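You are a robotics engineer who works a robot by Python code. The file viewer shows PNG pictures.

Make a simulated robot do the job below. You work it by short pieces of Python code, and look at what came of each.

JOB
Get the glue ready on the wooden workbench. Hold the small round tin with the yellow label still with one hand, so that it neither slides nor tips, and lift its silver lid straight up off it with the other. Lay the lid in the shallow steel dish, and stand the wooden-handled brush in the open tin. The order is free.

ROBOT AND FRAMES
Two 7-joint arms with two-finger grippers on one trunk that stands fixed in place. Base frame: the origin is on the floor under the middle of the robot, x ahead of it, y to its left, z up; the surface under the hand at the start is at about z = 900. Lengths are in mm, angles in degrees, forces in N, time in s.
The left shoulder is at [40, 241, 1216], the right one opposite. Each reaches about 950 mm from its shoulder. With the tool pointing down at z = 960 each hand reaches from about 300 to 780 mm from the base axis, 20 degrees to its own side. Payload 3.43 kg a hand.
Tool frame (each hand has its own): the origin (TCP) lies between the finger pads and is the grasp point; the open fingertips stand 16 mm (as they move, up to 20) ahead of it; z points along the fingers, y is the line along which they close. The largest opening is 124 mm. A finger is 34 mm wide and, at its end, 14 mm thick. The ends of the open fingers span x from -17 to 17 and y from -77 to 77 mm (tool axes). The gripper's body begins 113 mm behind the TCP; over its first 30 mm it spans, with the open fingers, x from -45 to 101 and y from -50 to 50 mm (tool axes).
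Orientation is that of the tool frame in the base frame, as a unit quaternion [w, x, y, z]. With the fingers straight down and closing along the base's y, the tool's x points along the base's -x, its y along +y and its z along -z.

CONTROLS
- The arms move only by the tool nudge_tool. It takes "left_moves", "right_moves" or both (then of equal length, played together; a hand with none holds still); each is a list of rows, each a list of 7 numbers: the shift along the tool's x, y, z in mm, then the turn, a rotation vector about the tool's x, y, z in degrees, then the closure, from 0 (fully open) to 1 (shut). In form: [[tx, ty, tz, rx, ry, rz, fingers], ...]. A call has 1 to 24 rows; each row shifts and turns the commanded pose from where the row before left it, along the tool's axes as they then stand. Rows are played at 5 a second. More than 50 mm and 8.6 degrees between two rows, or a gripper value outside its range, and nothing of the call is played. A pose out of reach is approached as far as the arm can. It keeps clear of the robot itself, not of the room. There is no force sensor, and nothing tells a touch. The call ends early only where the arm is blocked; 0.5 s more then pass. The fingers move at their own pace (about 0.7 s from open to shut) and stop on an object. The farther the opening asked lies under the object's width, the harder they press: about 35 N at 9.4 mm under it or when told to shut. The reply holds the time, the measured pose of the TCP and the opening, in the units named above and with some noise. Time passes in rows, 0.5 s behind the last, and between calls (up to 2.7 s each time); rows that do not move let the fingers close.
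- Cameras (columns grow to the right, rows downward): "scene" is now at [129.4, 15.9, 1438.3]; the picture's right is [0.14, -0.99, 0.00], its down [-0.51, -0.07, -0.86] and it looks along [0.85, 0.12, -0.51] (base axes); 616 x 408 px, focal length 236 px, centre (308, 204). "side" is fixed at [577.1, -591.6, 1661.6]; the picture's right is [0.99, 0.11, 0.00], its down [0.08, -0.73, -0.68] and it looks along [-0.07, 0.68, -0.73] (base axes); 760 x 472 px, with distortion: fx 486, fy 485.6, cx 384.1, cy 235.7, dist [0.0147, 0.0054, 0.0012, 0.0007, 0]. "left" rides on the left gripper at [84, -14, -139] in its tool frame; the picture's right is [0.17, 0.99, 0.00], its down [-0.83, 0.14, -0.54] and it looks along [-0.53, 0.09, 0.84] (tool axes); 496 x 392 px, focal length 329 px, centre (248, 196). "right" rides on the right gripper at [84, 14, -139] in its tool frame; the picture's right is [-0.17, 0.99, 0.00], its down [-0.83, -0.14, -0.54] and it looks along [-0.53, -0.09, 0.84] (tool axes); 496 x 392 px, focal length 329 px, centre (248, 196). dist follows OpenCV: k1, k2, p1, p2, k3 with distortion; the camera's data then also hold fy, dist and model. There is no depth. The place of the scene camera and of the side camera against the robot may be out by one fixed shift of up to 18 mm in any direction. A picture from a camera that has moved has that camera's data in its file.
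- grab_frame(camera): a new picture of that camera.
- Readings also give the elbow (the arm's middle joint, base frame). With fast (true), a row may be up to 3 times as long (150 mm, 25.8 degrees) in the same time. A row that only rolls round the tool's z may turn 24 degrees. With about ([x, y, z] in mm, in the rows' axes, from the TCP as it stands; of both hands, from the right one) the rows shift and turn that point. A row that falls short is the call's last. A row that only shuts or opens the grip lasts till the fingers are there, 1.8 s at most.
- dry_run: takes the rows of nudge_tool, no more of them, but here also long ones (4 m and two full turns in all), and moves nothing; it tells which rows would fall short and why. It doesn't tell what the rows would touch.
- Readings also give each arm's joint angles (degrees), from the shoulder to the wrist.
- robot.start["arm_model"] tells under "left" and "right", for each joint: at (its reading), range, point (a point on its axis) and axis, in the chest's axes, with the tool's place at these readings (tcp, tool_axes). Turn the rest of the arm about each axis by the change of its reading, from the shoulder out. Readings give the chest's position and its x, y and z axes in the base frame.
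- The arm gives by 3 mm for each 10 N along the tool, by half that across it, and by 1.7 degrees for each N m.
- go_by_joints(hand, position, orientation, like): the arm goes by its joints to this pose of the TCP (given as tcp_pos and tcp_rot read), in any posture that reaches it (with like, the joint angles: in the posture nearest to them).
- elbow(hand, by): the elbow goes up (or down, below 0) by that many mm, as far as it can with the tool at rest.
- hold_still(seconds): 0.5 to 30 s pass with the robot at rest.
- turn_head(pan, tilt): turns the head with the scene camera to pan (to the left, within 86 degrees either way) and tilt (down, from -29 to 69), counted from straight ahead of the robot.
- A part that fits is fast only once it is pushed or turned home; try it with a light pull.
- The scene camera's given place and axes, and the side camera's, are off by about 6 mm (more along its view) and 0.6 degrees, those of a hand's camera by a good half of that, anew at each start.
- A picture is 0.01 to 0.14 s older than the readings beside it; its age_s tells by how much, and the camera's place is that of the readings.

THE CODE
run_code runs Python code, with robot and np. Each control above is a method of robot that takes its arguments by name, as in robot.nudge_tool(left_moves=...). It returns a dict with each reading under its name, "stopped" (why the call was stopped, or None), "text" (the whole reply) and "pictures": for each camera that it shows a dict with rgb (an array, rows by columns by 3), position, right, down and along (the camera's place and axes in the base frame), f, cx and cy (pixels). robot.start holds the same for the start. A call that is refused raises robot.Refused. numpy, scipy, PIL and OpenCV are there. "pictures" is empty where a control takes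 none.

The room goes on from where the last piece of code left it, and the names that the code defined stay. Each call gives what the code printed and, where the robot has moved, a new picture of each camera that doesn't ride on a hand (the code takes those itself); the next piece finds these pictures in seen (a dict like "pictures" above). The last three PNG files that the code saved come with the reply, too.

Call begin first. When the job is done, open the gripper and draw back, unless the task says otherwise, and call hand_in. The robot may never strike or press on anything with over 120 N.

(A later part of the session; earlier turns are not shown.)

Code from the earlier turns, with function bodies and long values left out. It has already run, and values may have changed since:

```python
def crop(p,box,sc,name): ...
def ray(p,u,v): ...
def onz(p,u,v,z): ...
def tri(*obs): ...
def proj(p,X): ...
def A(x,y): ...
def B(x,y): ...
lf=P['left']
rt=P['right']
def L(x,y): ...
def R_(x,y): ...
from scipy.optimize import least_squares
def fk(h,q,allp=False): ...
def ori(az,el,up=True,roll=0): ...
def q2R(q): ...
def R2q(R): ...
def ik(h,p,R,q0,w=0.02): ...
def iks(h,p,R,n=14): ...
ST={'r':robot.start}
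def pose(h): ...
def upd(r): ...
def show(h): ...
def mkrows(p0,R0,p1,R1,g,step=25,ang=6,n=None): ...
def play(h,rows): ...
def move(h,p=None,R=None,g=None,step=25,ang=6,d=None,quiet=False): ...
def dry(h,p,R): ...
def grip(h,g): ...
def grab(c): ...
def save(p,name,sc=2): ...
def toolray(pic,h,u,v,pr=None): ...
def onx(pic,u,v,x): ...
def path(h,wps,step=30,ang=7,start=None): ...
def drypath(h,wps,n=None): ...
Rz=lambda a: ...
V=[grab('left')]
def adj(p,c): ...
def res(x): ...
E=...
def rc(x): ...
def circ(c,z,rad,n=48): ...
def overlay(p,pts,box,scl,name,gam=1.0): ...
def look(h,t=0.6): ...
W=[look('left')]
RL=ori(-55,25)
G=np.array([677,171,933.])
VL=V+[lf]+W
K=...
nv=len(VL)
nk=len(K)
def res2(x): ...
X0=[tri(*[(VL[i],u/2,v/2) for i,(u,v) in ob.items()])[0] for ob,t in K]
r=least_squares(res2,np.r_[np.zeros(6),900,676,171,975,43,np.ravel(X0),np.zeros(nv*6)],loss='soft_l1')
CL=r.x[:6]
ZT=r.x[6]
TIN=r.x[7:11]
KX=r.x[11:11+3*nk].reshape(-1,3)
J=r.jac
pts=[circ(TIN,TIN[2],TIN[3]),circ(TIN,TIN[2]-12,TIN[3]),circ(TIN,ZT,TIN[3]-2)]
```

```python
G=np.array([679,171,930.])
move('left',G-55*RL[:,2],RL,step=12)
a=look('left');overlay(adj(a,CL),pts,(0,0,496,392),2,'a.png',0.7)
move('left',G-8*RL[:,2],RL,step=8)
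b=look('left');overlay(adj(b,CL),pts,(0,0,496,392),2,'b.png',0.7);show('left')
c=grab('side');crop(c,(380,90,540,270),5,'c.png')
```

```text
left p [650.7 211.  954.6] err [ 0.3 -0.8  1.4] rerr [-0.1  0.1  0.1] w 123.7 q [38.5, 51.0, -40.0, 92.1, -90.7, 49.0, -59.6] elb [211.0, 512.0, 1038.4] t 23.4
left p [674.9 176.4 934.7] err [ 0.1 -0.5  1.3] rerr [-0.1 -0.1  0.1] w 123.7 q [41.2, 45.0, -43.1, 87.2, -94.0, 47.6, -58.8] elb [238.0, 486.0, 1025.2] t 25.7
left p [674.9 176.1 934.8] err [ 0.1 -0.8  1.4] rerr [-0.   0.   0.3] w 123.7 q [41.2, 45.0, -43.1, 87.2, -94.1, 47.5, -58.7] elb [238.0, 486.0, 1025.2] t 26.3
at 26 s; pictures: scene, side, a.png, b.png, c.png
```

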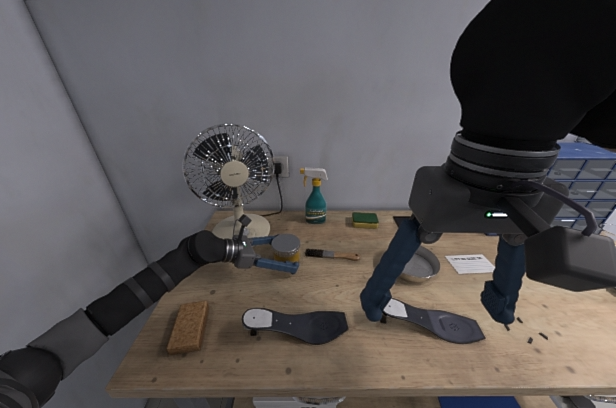

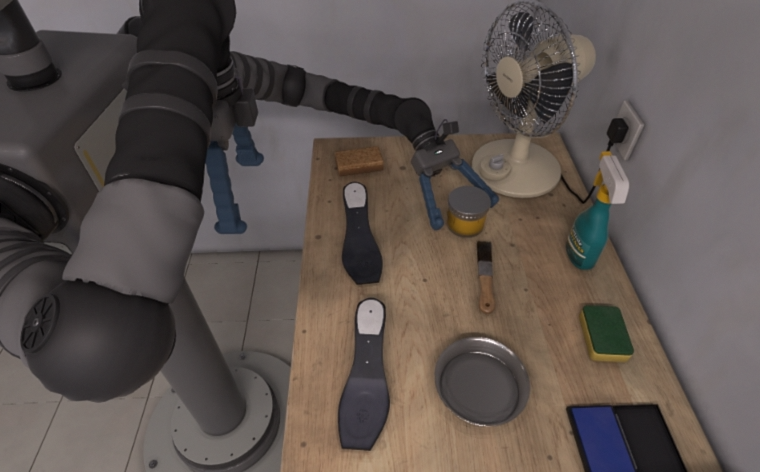

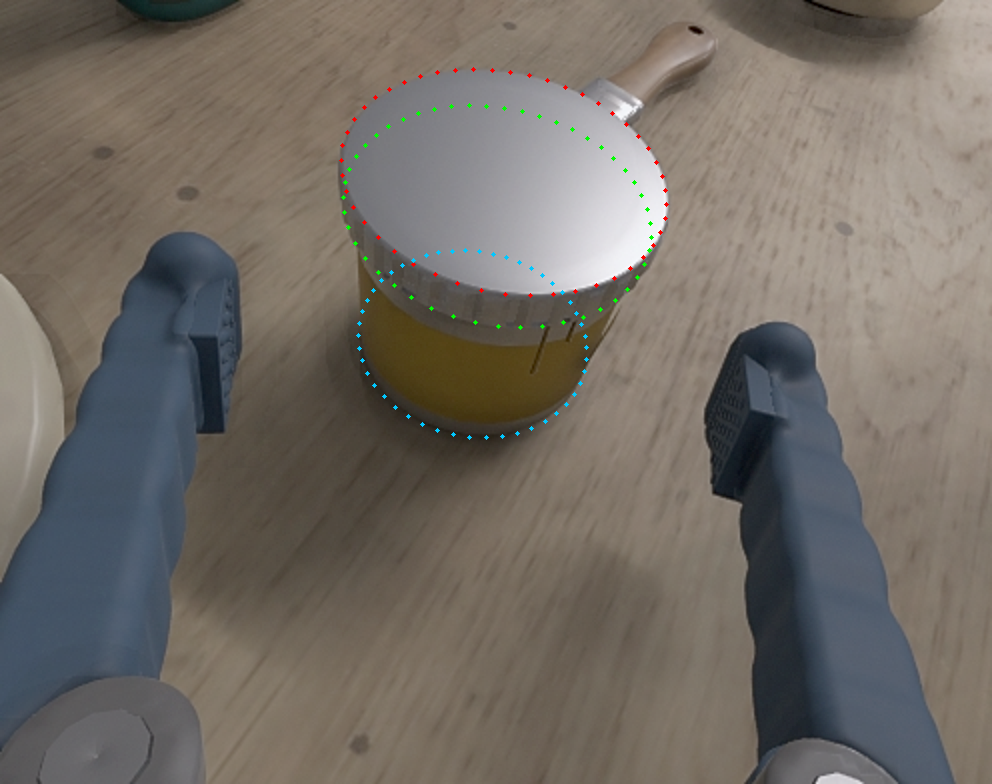

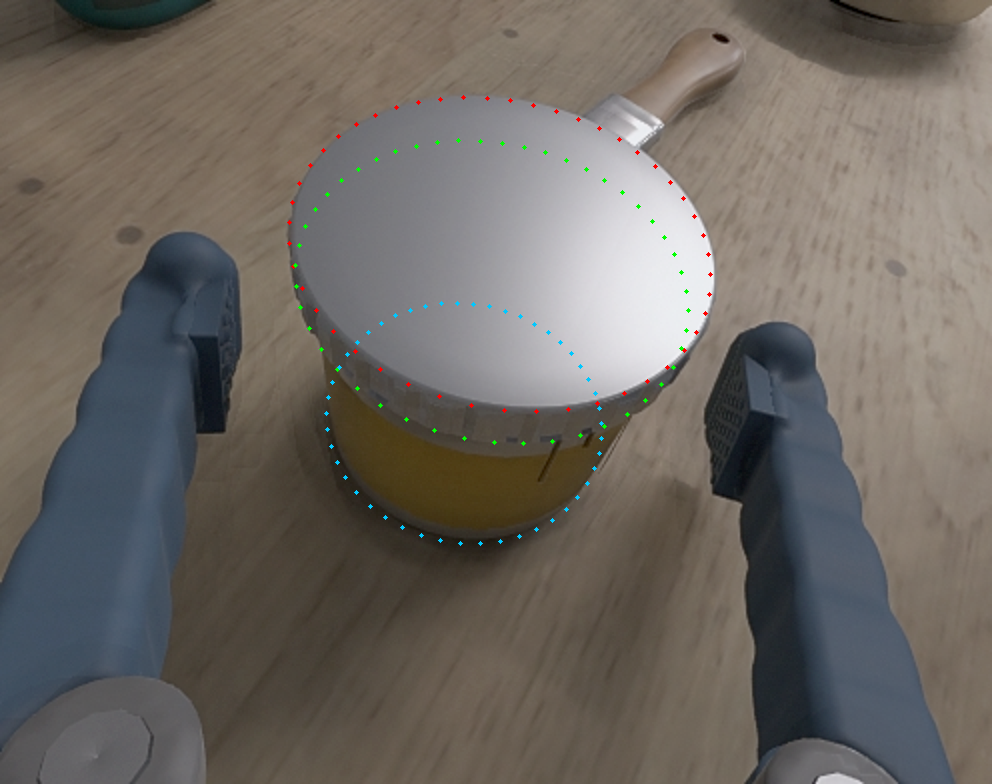

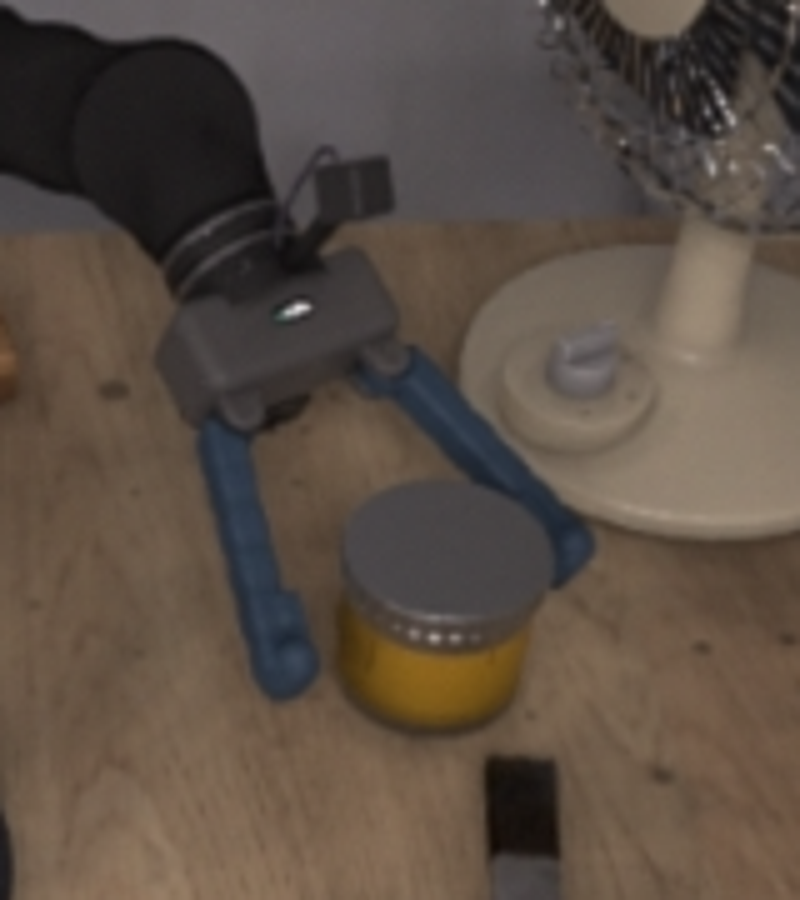

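```python
ba=adj(b,CL)
def onx2(pic,h,u,v,x):
    o,d=toolray(pic,h,u/2,v/2);return o+d*(x-o[0])/d[0]
print(onx2(ba,'left',217,337,12.5),onx2(ba,'left',224,432,-12.5),onx2(ba,'left',751,414,12.5),onx2(ba,'left',713,494,-12.5))
p,R=pose('left')
ed=[(288,235),(715,275),(470,95),(520,409)]
r=least_squares(lambda x:[np.hypot(*(onz(ba,u/2,v/2,TIN[2])[:2]-x[:2]))-x[2] for u,v in ed],[679,171,43]);print(r.x,R.T@(np.r_[r.x[:2],930]-p))
move('left',G+[0,0,-1],RL,step=8)
grip('left',1-94/124)
b=look('left');overlay(adj(b,CL),pts,(100,30,400,300),4,'b.png',0.7);show('left')
```

```text
[ 12.5 -53.9 -27.1] [-12.5 -54.7 -24.9] [ 12.5  55.4 -27.5] [-12.5  56.9 -24.4]
[679.1 169.9  43.4] [-1.2  0.1  8.8]
left p [677.8 171.5 931. ] err [-1.2  0.5  2. ] rerr [0.  0.2 0.1] w 123.7 q [41.6, 43.9, -43.5, 86.0, -94.2, 47.4, -59.2] elb [244.1, 480.6, 1020.7] t 27.1
left p [679.  171.8 929.4] err [0.  0.8 0.4] rerr [0.  0.2 0.1] w 93.7 q [41.5, 43.8, -43.5, 85.9, -94.2, 47.4, -59.2] elb [244.1, 478.8, 1021.2] t 28.1
left p [679.  171.9 929.5] err [0.  0.9 0.5] rerr [0.  0.2 0.1] w 93.7 q [41.5, 43.8, -43.5, 85.9, -94.2, 47.4, -59.2] elb [244.1, 478.8, 1021.2] t 28.7
at 29 s; pictures: scene, side, b.png
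```

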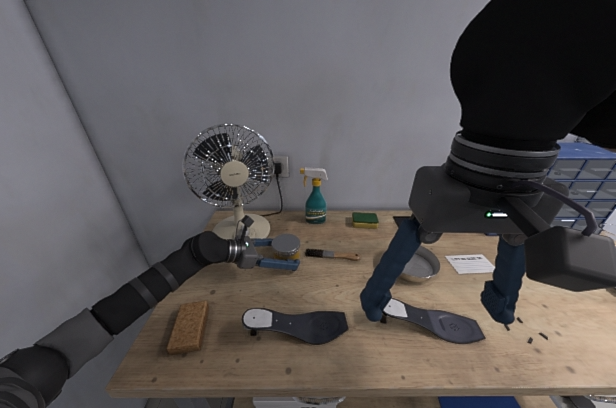

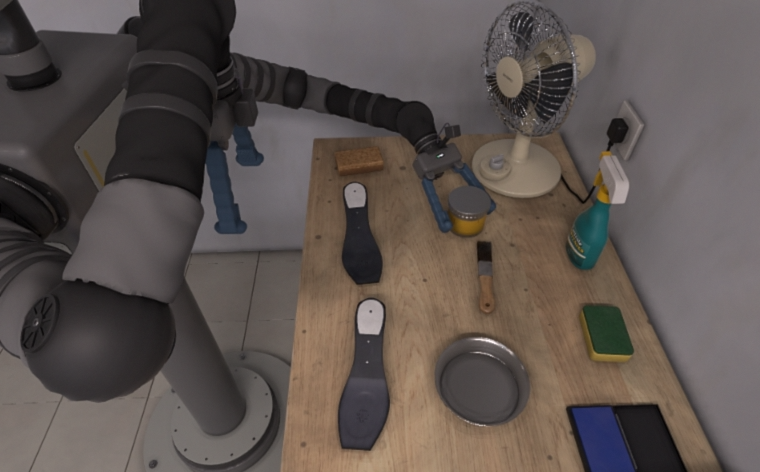

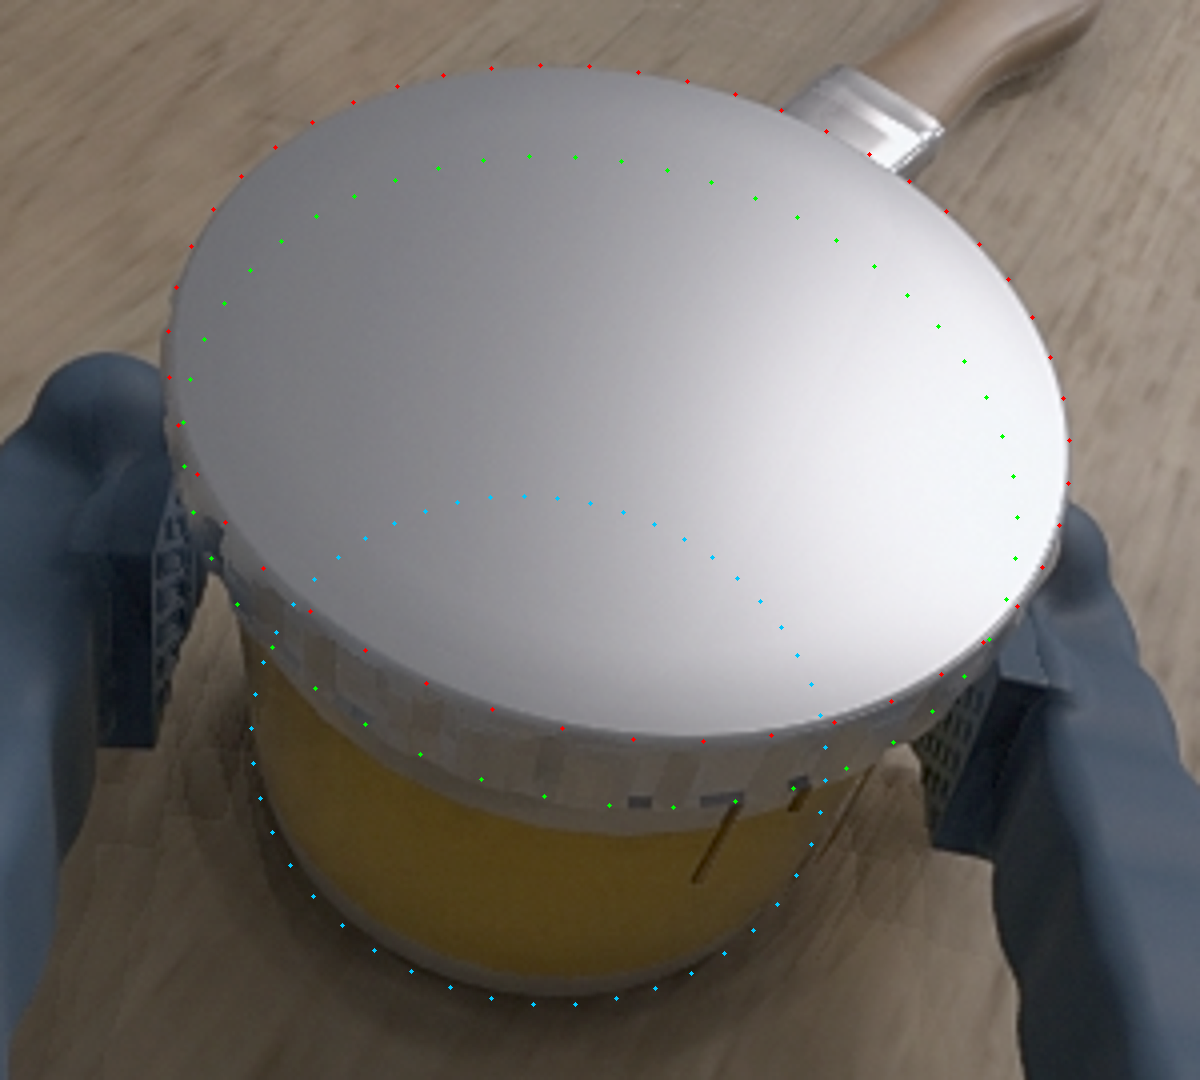

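```python
fw=np.array([np.cos(np.radians(-55)),np.sin(np.radians(-55)),0])
move('left',d=4*fw-0.5*RL[:,1])
for w in (86,81,77,73,68):
    grip('left',1-w/124)
b=look('left');overlay(adj(b,CL),pts,(100,30,400,300),4,'b.png',0.7);show('left')
c=grab('side');crop(c,(400,130,520,250),7,'c.png')
```

```text
left p [680.7 168.6 929.4] err [-1.   0.6  0.4] rerr [-0.   0.   0.3] w 93.7 q [41.8, 43.4, -43.8, 85.7, -94.6, 47.2, -58.8] elb [245.8, 477.2, 1022.9] t 29.3
left p [680.7 168.5 929.4] err [-1.   0.5  0.4] rerr [-0.   0.   0.3] w 85.5 q [41.8, 43.4, -43.8, 85.7, -94.6, 47.2, -58.8] elb [245.8, 477.2, 1022.9] t 30.3
left p [681.  166.9 929.6] err [-0.7 -1.1  0.6] rerr [-0.   0.   0.3] w 81.0 q [41.9, 43.3, -43.8, 85.7, -94.7, 47.2, -58.7] elb [245.8, 477.2, 1022.9] t 31.3
left p [681.  167.1 929.6] err [-0.7 -0.9  0.6] rerr [-0.1  0.   0.2] w 79.0 q [41.8, 43.3, -43.8, 85.7, -94.7, 47.2, -58.7] elb [245.8, 477.2, 1022.9] t 32.1
left p [681.  167.1 929.6] err [-0.7 -0.9  0.6] rerr [-0.1  0.   0.2] w 79.0 q [41.8, 43.3, -43.8, 85.7, -94.7, 47.2, -58.7] elb [245.8, 477.2, 1022.9] t 32.9
left p [681.  167.1 929.6] err [-0.7 -0.9  0.6] rerr [-0.1  0.   0.2] w 79.0 q [41.8, 43.3, -43.8, 85.7, -94.7, 47.2, -58.7] elb [245.8, 477.2, 1022.9] t 33.8
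left p [681.  167.1 929.6] err [-0.7 -0.9  0.6] rerr [-0.1  0.   0.2] w 79.0 q [41.8, 43.3, -43.8, 85.7, -94.7, 47.2, -58.7] elb [245.8, 477.2, 1022.9] t 34.4
at 34 s; pictures: scene, side, b.png, c.png
```

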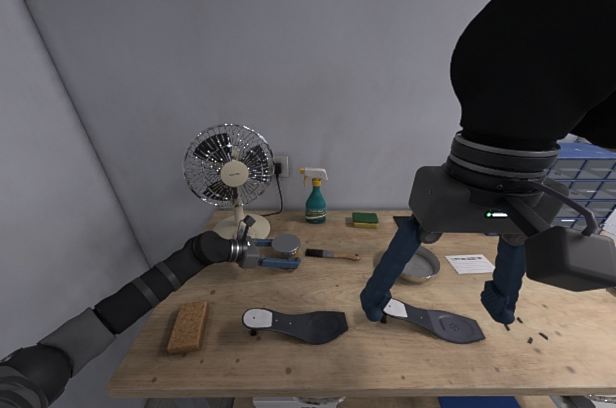

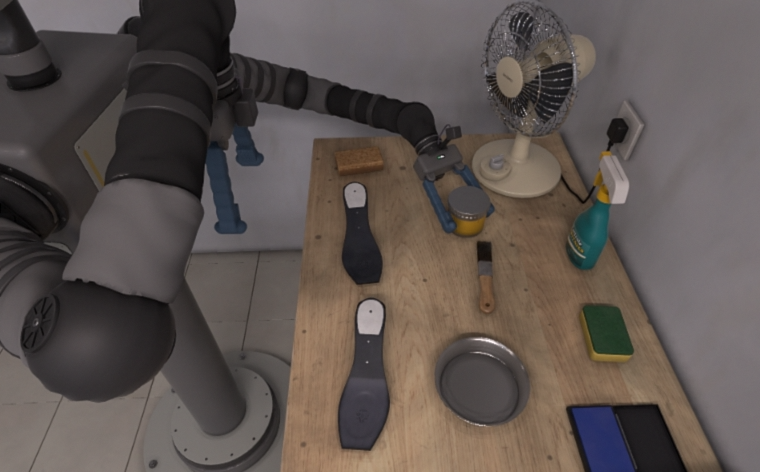

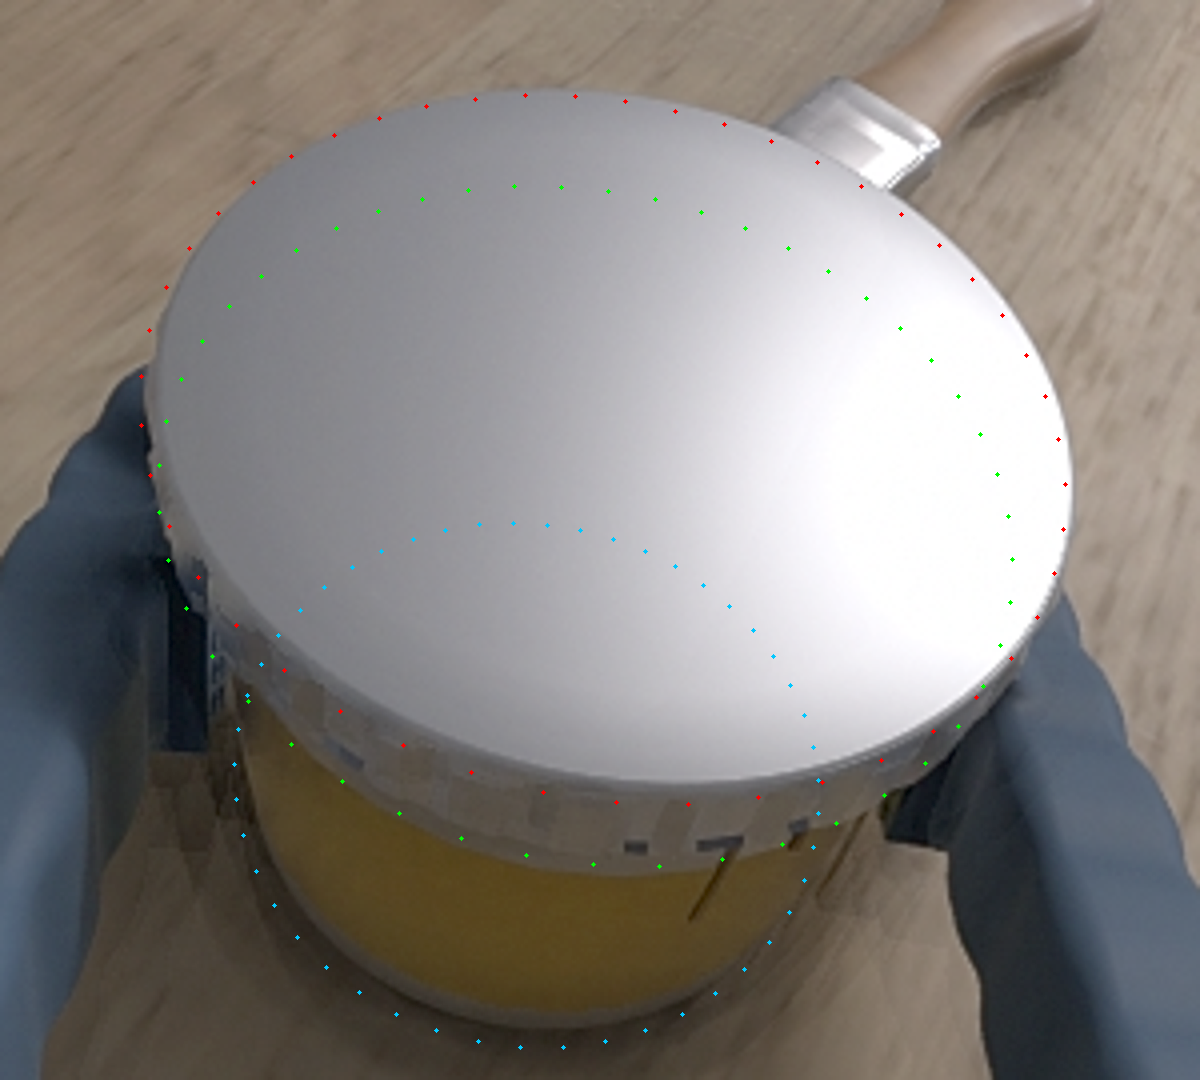

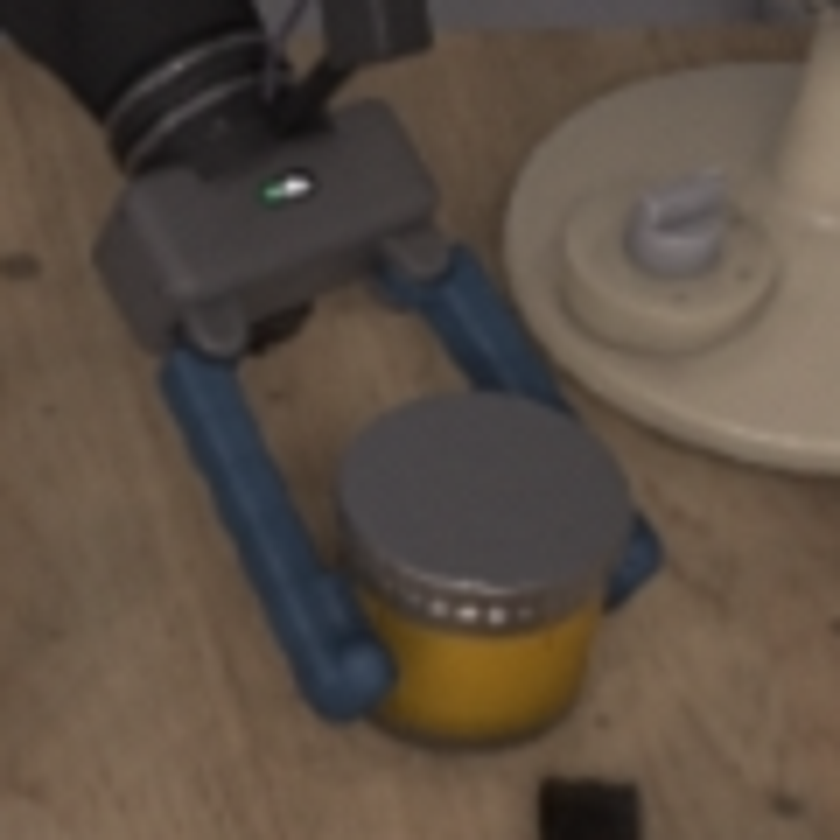

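```python
U=[rt]
move('right',[520,-130,1080],ori(10,85,False));U.append(look('right'))
move('right',[520,-150,1110],ori(15,80,True,-90))
move('right',[610,-170,1080],ori(20,62));U.append(look('right'))
move('right',[640,-40,1060],ori(35,58));U.append(look('right'))
for i,n in enumerate('abc'):overlay(U[i+1],[KX],(0,0,496,392),2,n+'.png',0.8)
```

```text
right p [ 520.9 -130.2 1078.6] err [ 0.9 -0.2 -1.4] rerr [-0.2  0.5  0.1] w 123.9 q [98.1, 35.3, -83.5, 102.7, -125.4, 119.4, -162.4] elb [353.4, -426.6, 1262.5] t 37.1
right p [ 519.4 -149.7 1108.5] err [-0.6  0.3 -1.5] rerr [0.3 0.3 0.3] w 123.9 q [91.0, 38.1, -69.3, 106.9, -138.5, 131.2, -84.8] elb [347.9, -443.4, 1233.8] t 41.3
right p [ 610.1 -168.8 1078.3] err [ 0.1  1.2 -1.7] rerr [ 0.3 -0.3  0.4] w 123.9 q [76.8, 41.2, -59.3, 106.1, -148.2, 112.0, 1.1] elb [327.2, -463.4, 1166.2] t 44.8
right p [ 641.3  -40.2 1058.1] err [ 1.3 -0.2 -1.9] rerr [ 0.  -0.3  0.3] w 123.9 q [77.4, 27.2, -64.3, 96.1, -145.3, 99.3, -2.4] elb [372.7, -385.2, 1153.4] t 47.1
at 48 s; pictures: scene, side, a.png, b.png, c.png
```

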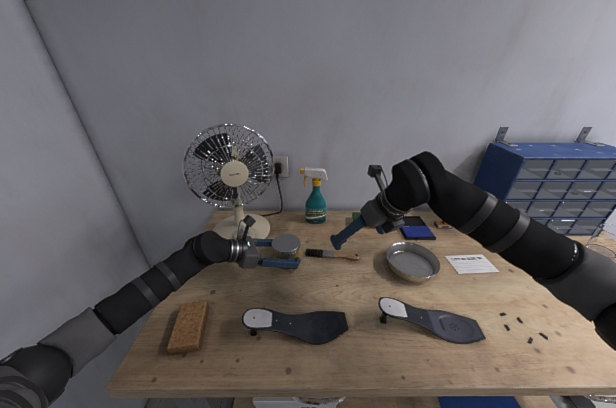

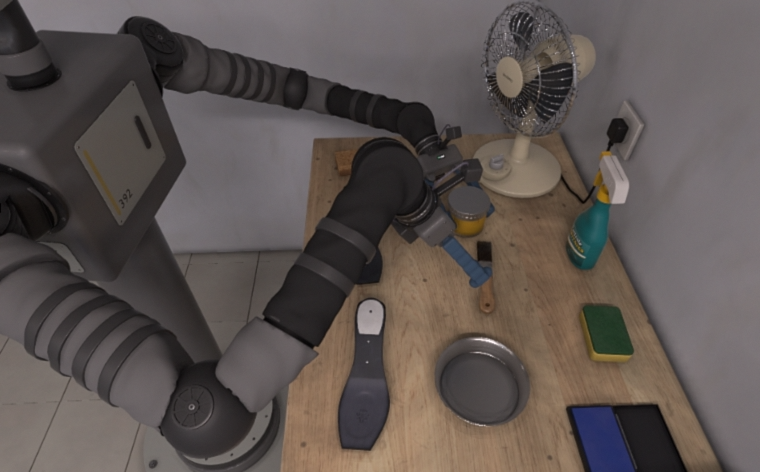

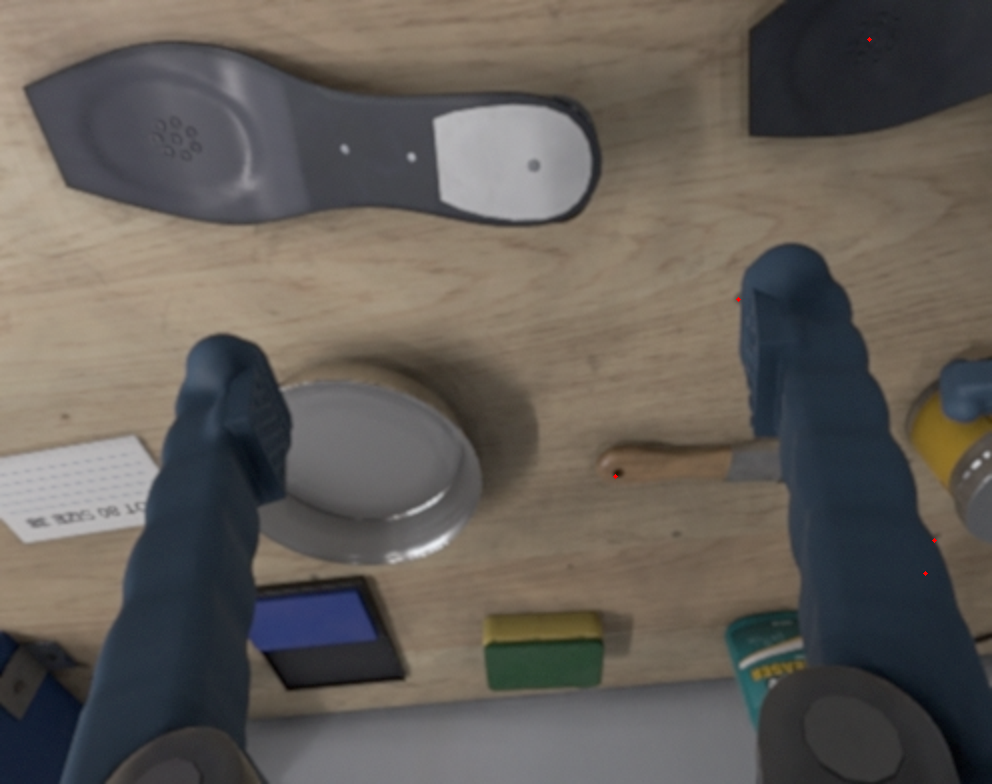

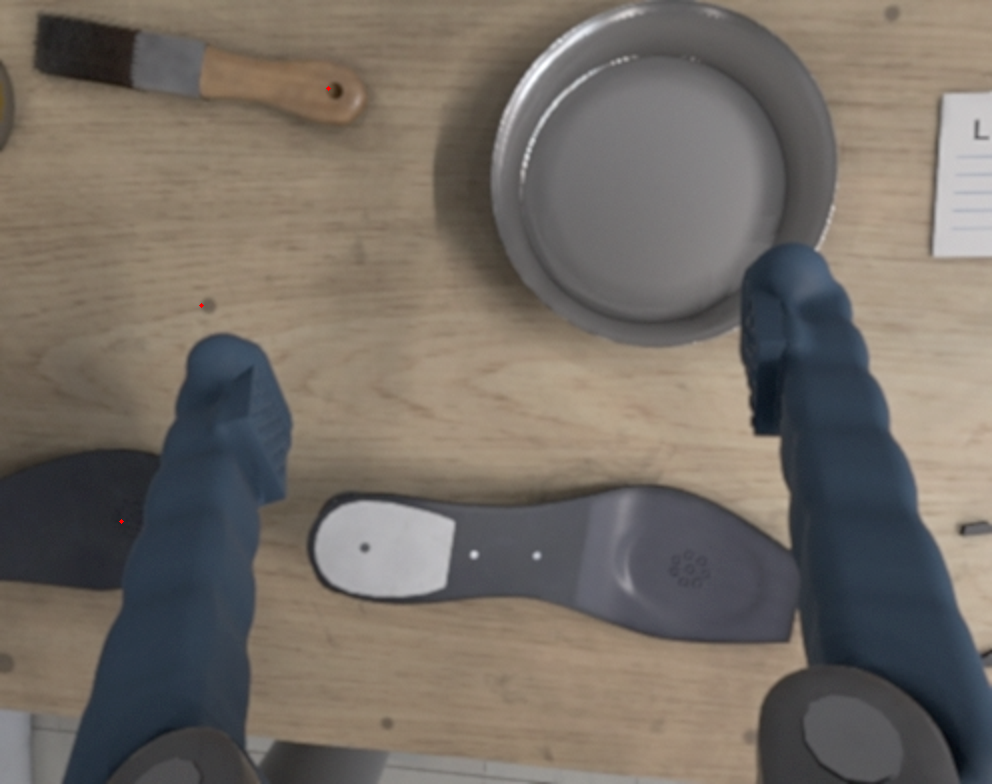

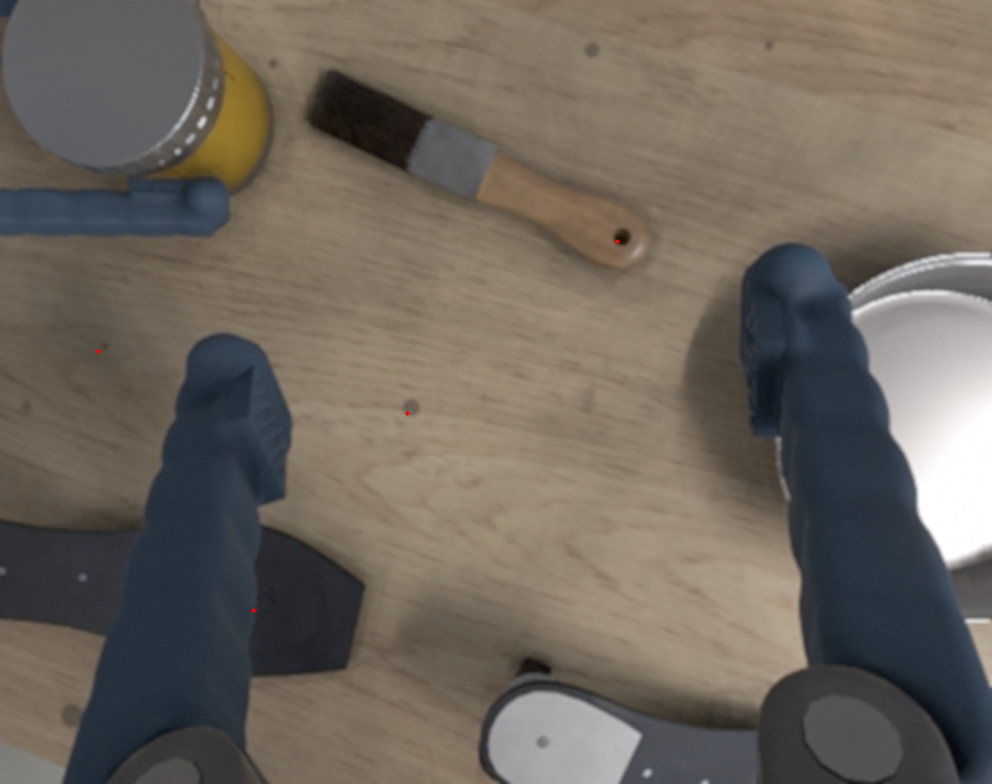

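```python
pL,RLm=pose('left');camL=pL+RLm@[84,-14,-139];print('left cam',camL)
q0=np.array(ST['r']['right_joint angles'])
for az,el in [(40,60),(45,65),(40,70),(50,62),(40,75)]:
    Rr=ori(az,el);pg=np.array([680,169,975.])
    q,e=ik('right',pg,Rr,q0);q2,e2=ik('right',pg+[0,0,60],Rr,q0)
    fs=[pg+Rr@[x,y,z]+[0,0,dz] for x in(-17,17) for y in(-70,70) for z in np.linspace(-120,0,13) for dz in(0,20,40,60)]
    print(az,el,q,round(e,1),q2,round(e2,1),'finger-cam',min(np.linalg.norm(f-camL) for f in fs).round(),'camR',pg+Rr@[84,14,-139])
Rr=ori(42,66)
drypath('right',[([675,160,1040],Rr),([680,169,972],Rr)])
```

```text
left cam [ 640.7  249.4 1064.3]
40 60 [  75.7   -5.2  -69.1   59.2 -149.1   86.2   -5.1] 0.0 [  81.4   -5.5  -68.    59.1 -146.9   91.2   -6.8] 0.0 finger-cam 24.0 camR [ 691.5  160.4 1137.4]
45 65 [  78.4   -8.5  -69.1   50.4 -144.1   89.2  -16.2] 0.0 [  84.1   -8.9  -68.1   50.  -142.3   94.2  -18. ] 0.0 finger-cam 27.0 camR [ 702.2  171.4 1136.5]
40 70 [  81.2  -13.6  -69.8   41.  -144.5   93.3  -16.2] 0.0 [  87.   -14.1  -69.    39.9 -142.9   98.4  -18.6] 0.0 finger-cam 21.0 camR [ 713.   178.5 1134.3]
50 62 [  76.8   -6.   -67.9   54.1 -142.4   86.1  -19.7] 0.0 [  82.4   -6.3  -66.9   53.8 -140.7   91.2  -21.1] 0.0 finger-cam 31.0 camR [ 696.5  166.8 1137.2]
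40 75 [  87.9  -20.   -83.    25.4 -126.2   91.1  -21.7] 0.7 [  94.6  -20.   -86.6   24.9 -119.9   94.9  -23.4] 1.8 finger-cam 21.0 camR [ 723.6  187.3 1131. ]
every row is in reach
at 48 s; pictures: scene, side
```

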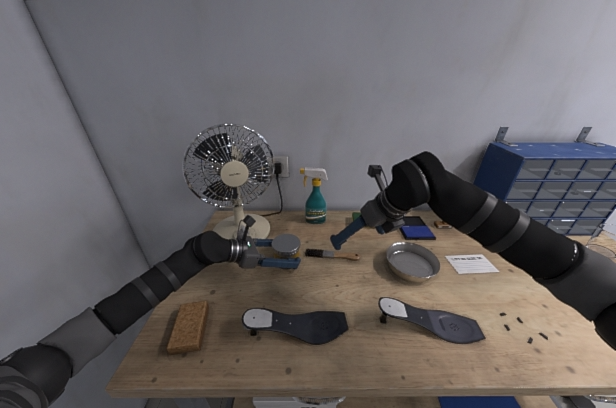

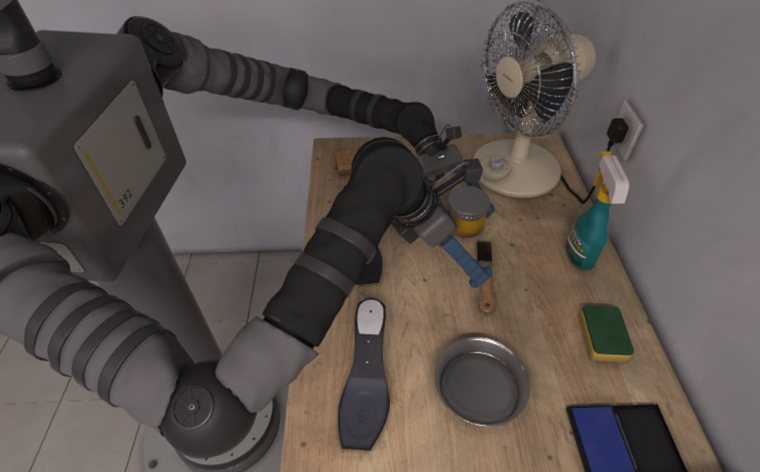

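```python
RR=ori(55,63);pg=np.array([680,169,975.])
print(ik('right',pg,RR,q0))
for d in ([0,0,0],[0,0,25],-45*RR[:,2],-70*RR[:,2]):
    print(min(np.linalg.norm(pg+d+RR@[x,y,z]-camL) for x in(-17,17) for y in(-70,70) for z in np.linspace(-120,10,14)).round())
move('right',[660,60,1050],ori(50,61),g=1-108/124);U.append(look('right'))
move('right',pg-55*RR[:,2],RR,step=15);U.append(look('right'));show('right');show('left')
T2=np.array([680,169.3,973,43]);pts=[circ(T2,973,43),circ(T2,961,43),circ(T2,900,40)]
overlay(U[4],pts+[KX],(0,0,496,392),2,'a.png',0.8);overlay(U[5],pts+[KX],(0,0,496,392),2,'b.png',0.8)
c=grab('scene');crop(c,(200,150,380,290),5,'c.png')
```

```text
(array([  77.4,   -6.9,  -67.4,   50.7, -139.6,   86.7,  -27.5]), np.float64(0.02341975379686856))
63.0
51.0
63.0
63.0
right p [ 660.7   61.4 1047.2] err [ 0.7  1.4 -2.8] rerr [ 0.1 -0.3  0.2] w 107.7 q [80.7, 12.5, -67.5, 76.9, -137.4, 94.7, -18.4] elb [397.4, -297.3, 1166.9] t 49.2
right p [ 665.   148.5 1023.1] err [-0.7 -0.  -0.9] rerr [ 0.2 -0.1  0.2] w 107.7 q [81.7, -1.7, -69.2, 59.5, -136.3, 91.4, -24.5] elb [402.1, -201.4, 1173.4] t 51.9
right p [ 665.3  148.5 1023.4] err [-0.4 -0.  -0.6] rerr [ 0.2 -0.1  0.2] w 107.7 q [81.7, -1.7, -69.2, 59.5, -136.3, 91.4, -24.5] elb [402.1, -201.4, 1173.4] t 52.5
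left p [681.1 166.9 929.6] err [-0.6 -1.1  0.6] rerr [-0.1  0.1  0.1] w 79.0 q [41.9, 43.3, -43.8, 85.7, -94.7, 47.2, -58.7] elb [246.2, 478.1, 1020.4] t 52.5
at 52 s; pictures: scene, side, a.png, b.png, c.png
```

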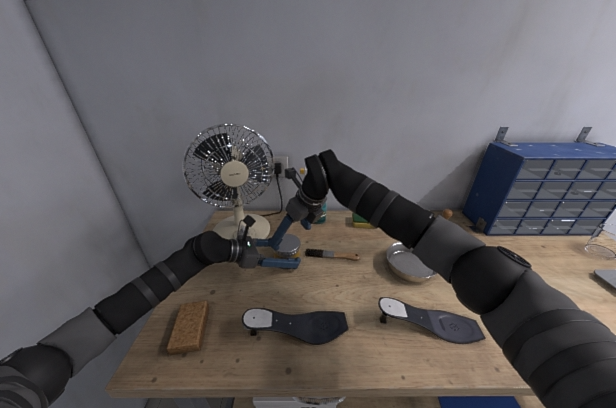

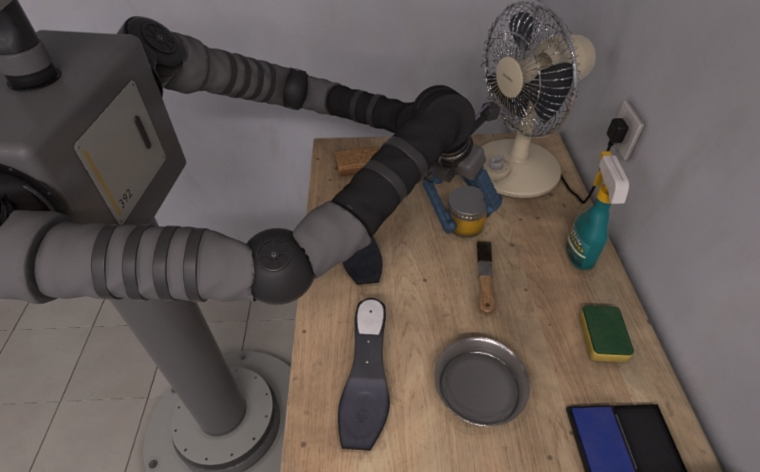

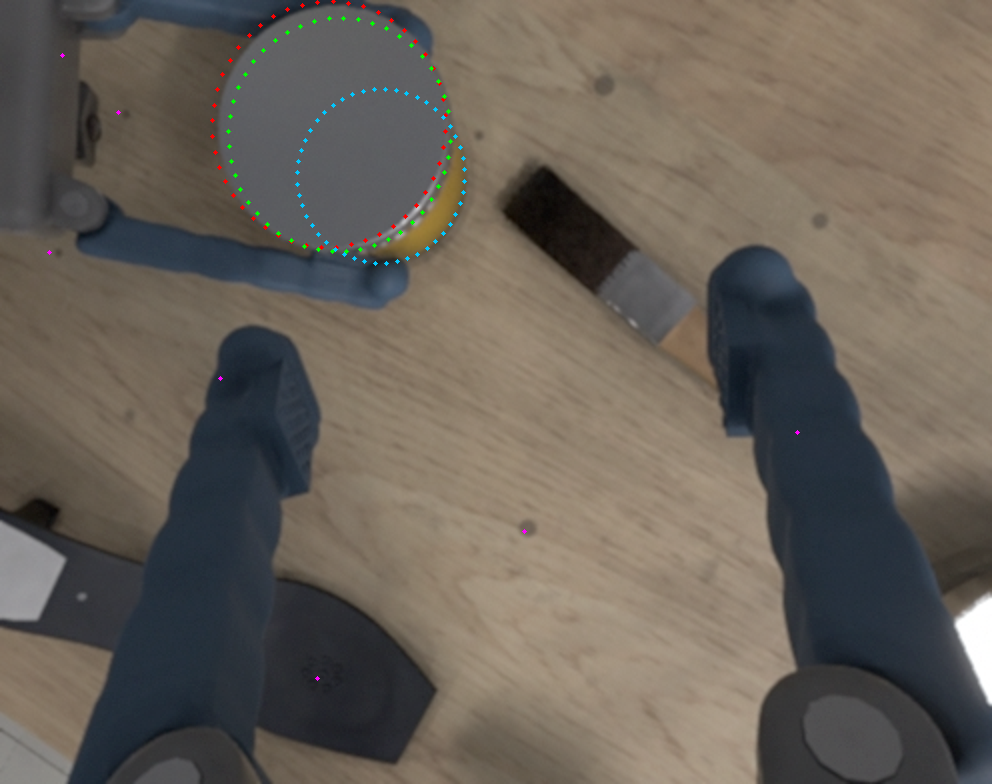

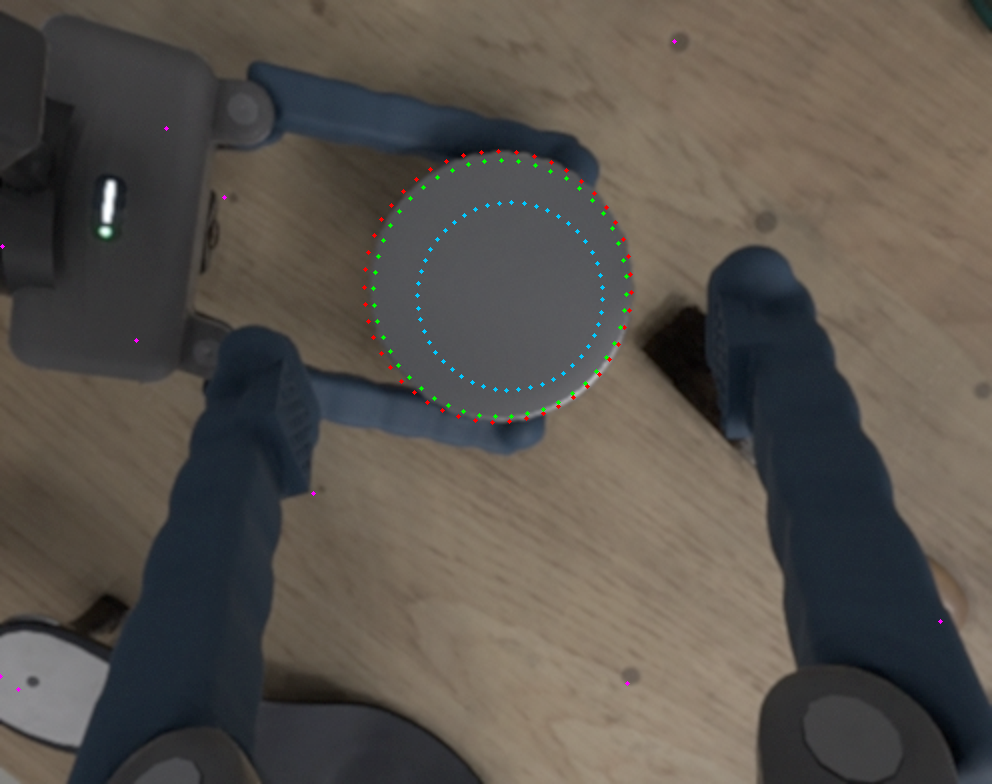

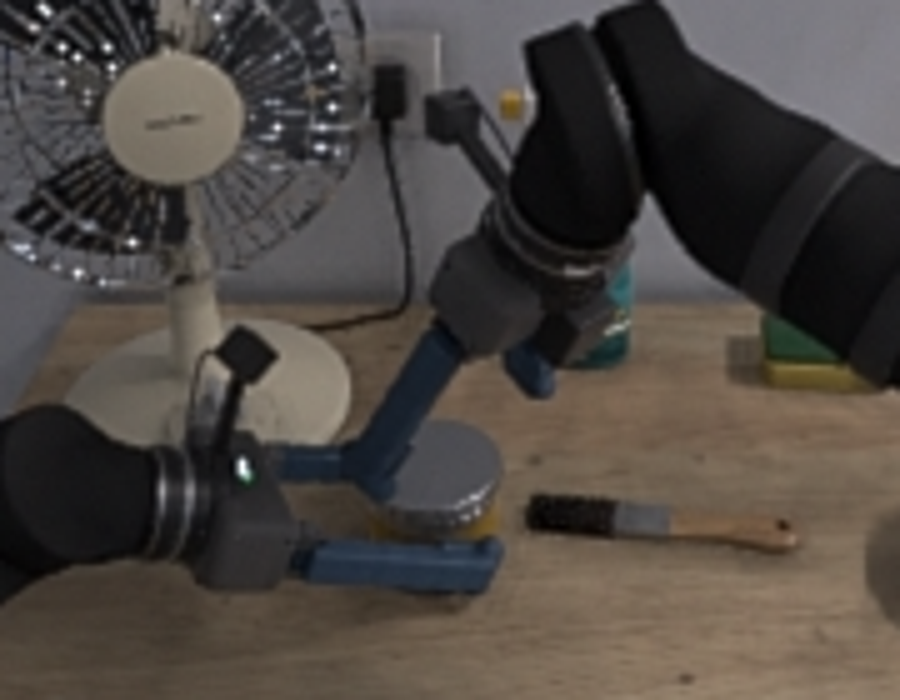

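```python
KR=[({0:(631,453),2:(208,305),3:(411,407),4:(527,528),5:(630,676)},1,3),({0:(566,563),1:(617,473),2:(334,91),3:(622,237)},0,12),({0:(484,409),1:(533,165),2:(364,548),3:(542,742)},0,None),
({0:(940,298),5:(32,682)},0,8),({1:(177,138),2:(690,569)},0,None),({1:(676,534),3:(592,50),4:(820,220),5:(983,390)},1,None),({1:(570,567),3:(769,45)},1,None),({3:(104,346),5:(321,489)},1,4),
({3:(273,63),4:(479,135)},1,None),({4:(604,85),5:(766,221)},1,None),({4:(126,114),5:(232,198)},1,2),({4:(58,252)},1,1),({5:(679,42)},1,10)]
ER={3:[(3,60),(110,170),(208,70)],4:[(217,125),(335,3),(448,125),(335,247)],5:[(368,288),(500,150),(635,285),(500,423)]}
nu=len(U);nk2=len(KR)
def res3(x):
    c=x[:6];zt=x[6];T=x[7:11];out=[c[:3]/0.35,c[3:]/2.5,[(zt-900)/2,(T[2]-zt-73.5)/1.5,(T[3]-43.2)/0.5]]
    pv=x[11+3*nk2:].reshape(nu,6);out+= [pv[:,:3].ravel()/0.1,pv[:,3:].ravel()/0.8]
    cams=[adj(U[i],c+pv[i]) for i in range(nu)]
    for k,(ob,t,ref) in enumerate(KR):
        X=x[11+3*k:14+3*k]
        if t:out.append([(X[2]-zt)*3])
        if ref is not None:out.append((X-KX[ref])/2.5)
        for i,(u,v) in ob.items():out.append((proj(cams[i],X)[0]-np.array([u,v])/2)/0.5)
    out.append(np.array([np.hypot(*(onz(cams[i],u/2,v/2,T[2])[:2]-T[:2]))-T[3] for i in ER for u,v in ER[i]])/0.7)
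    return np.concatenate(out)
X0=[KX[ref] if ref is not None else tri(*[(U[i],u/2,v/2) for i,(u,v) in ob.items()])[0] for ob,t,ref in KR]
r=least_squares(res3,np.r_[np.zeros(6),900,680,169,973,43,np.ravel(X0),np.zeros(nu*6)],loss='soft_l1')
CR=r.x[:6];print(np.round(CR,2).tolist(),r.x[6],r.x[7:11],np.std(r.fun),np.abs(r.fun).max());KXR=r.x[11:11+3*nk2].reshape(-1,3);print(KXR);TR=r.x[7:11]
ua=adj(U[5],CR)
print('pads',onx2(ua,'right',278,412,12.5),onx2(ua,'right',309,492,-12.5),onx2(ua,'right',728,347,12.5),onx2(ua,'right',728,436,-12.5))
print('balls',onx2(ua,'right',256,362,8),onx2(ua,'right',753,286,8))
p,R=pose('right');print('lid centre in tool',R.T@(TR[:3]-p))
```

```text
[-0.21, -0.14, 0.03, -1.33, 0.38, -2.4] 899.1103570063972 [679.  169.4 971.8  43.8] 0.4374341893225041 2.0856867238877084
[[ 599.5    7.   899.1]
 [ 717.   -49.2  914.3]
 [ 508.7 -114.   955.6]
 [ 435.9  188.3  955.6]
 [ 515.  -274.   900.1]
 [ 794.8    4.7  899.1]
 [ 830.7  -69.9  899.1]
 [ 554.5  167.2  899.2]
 [ 723.5  148.   899.2]
 [ 777.1  118.5  899.1]
 [ 619.1  287.3  899.1]
 [ 544.   272.7  899.1]
 [ 799.8  197.   899.1]]
pads [ 12.5 -48.2 -21.2] [-12.5 -49.8 -19.5] [ 12.5  49.9 -21.1] [-12.5  50.9 -19.2]
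balls [  8.  -66.4  13.7] [ 8.  66.4 14. ]
lid centre in tool [-1.  -0.6 57.3]
at 52 s; pictures: none, as the robot has not moved
```

```python
fr=np.array([np.cos(np.radians(55)),np.sin(np.radians(55)),0])
pg=np.array([TR[0],TR[1],975.])-2*fr-0.7*RR[:,1]
move('right',pg-22*RR[:,2],RR,step=10)
move('right',pg,RR,step=6)
a=look('right');b=grab('left');show('right');show('left')
pts=[circ(TR,972,43.3),circ(TR,960.5,43.3)]
overlay(adj(a,CR),pts,(80,40,420,320),3,'a.png',0.7)
overlay(adj(b,CL),pts,(80,0,420,300),3,'b.png',0.7)
c=grab('side');crop(c,(410,140,530,260),7,'c.png')
```

```text
right p [670.9 159.5 993.2] err [-0.7 -0.5 -1.4] rerr [ 0.2 -0.1  0.2] w 107.7 q [79.6, -4.0, -69.8, 55.6, -136.6, 88.0, -24.9] elb [399.1, -187.2, 1161.2] t 53.8
right p [676.9 169.1 974.8] err [-0.4  0.9 -0.2] rerr [ 0.2 -0.1  0.2] w 107.7 q [78.4, -6.2, -70.0, 51.6, -136.5, 85.5, -25.8] elb [396.1, -172.9, 1155.8] t 55.2
right p [676.8 169.  974.3] err [-0.5  0.8 -0.7] rerr [ 0.2 -0.1  0.2] w 107.7 q [78.3, -6.1, -70.1, 51.7, -136.6, 85.4, -25.7] elb [396.1, -172.9, 1155.8] t 55.8
left p [681.1 166.9 929.6] err [-0.6 -1.1  0.6] rerr [-0.1  0.1  0.1] w 79.0 q [41.9, 43.3, -43.8, 85.7, -94.7, 47.2, -58.7] elb [244.3, 476.9, 1020.9] t 55.8
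at 56 s; pictures: scene, side, a.png, b.png, c.png
```

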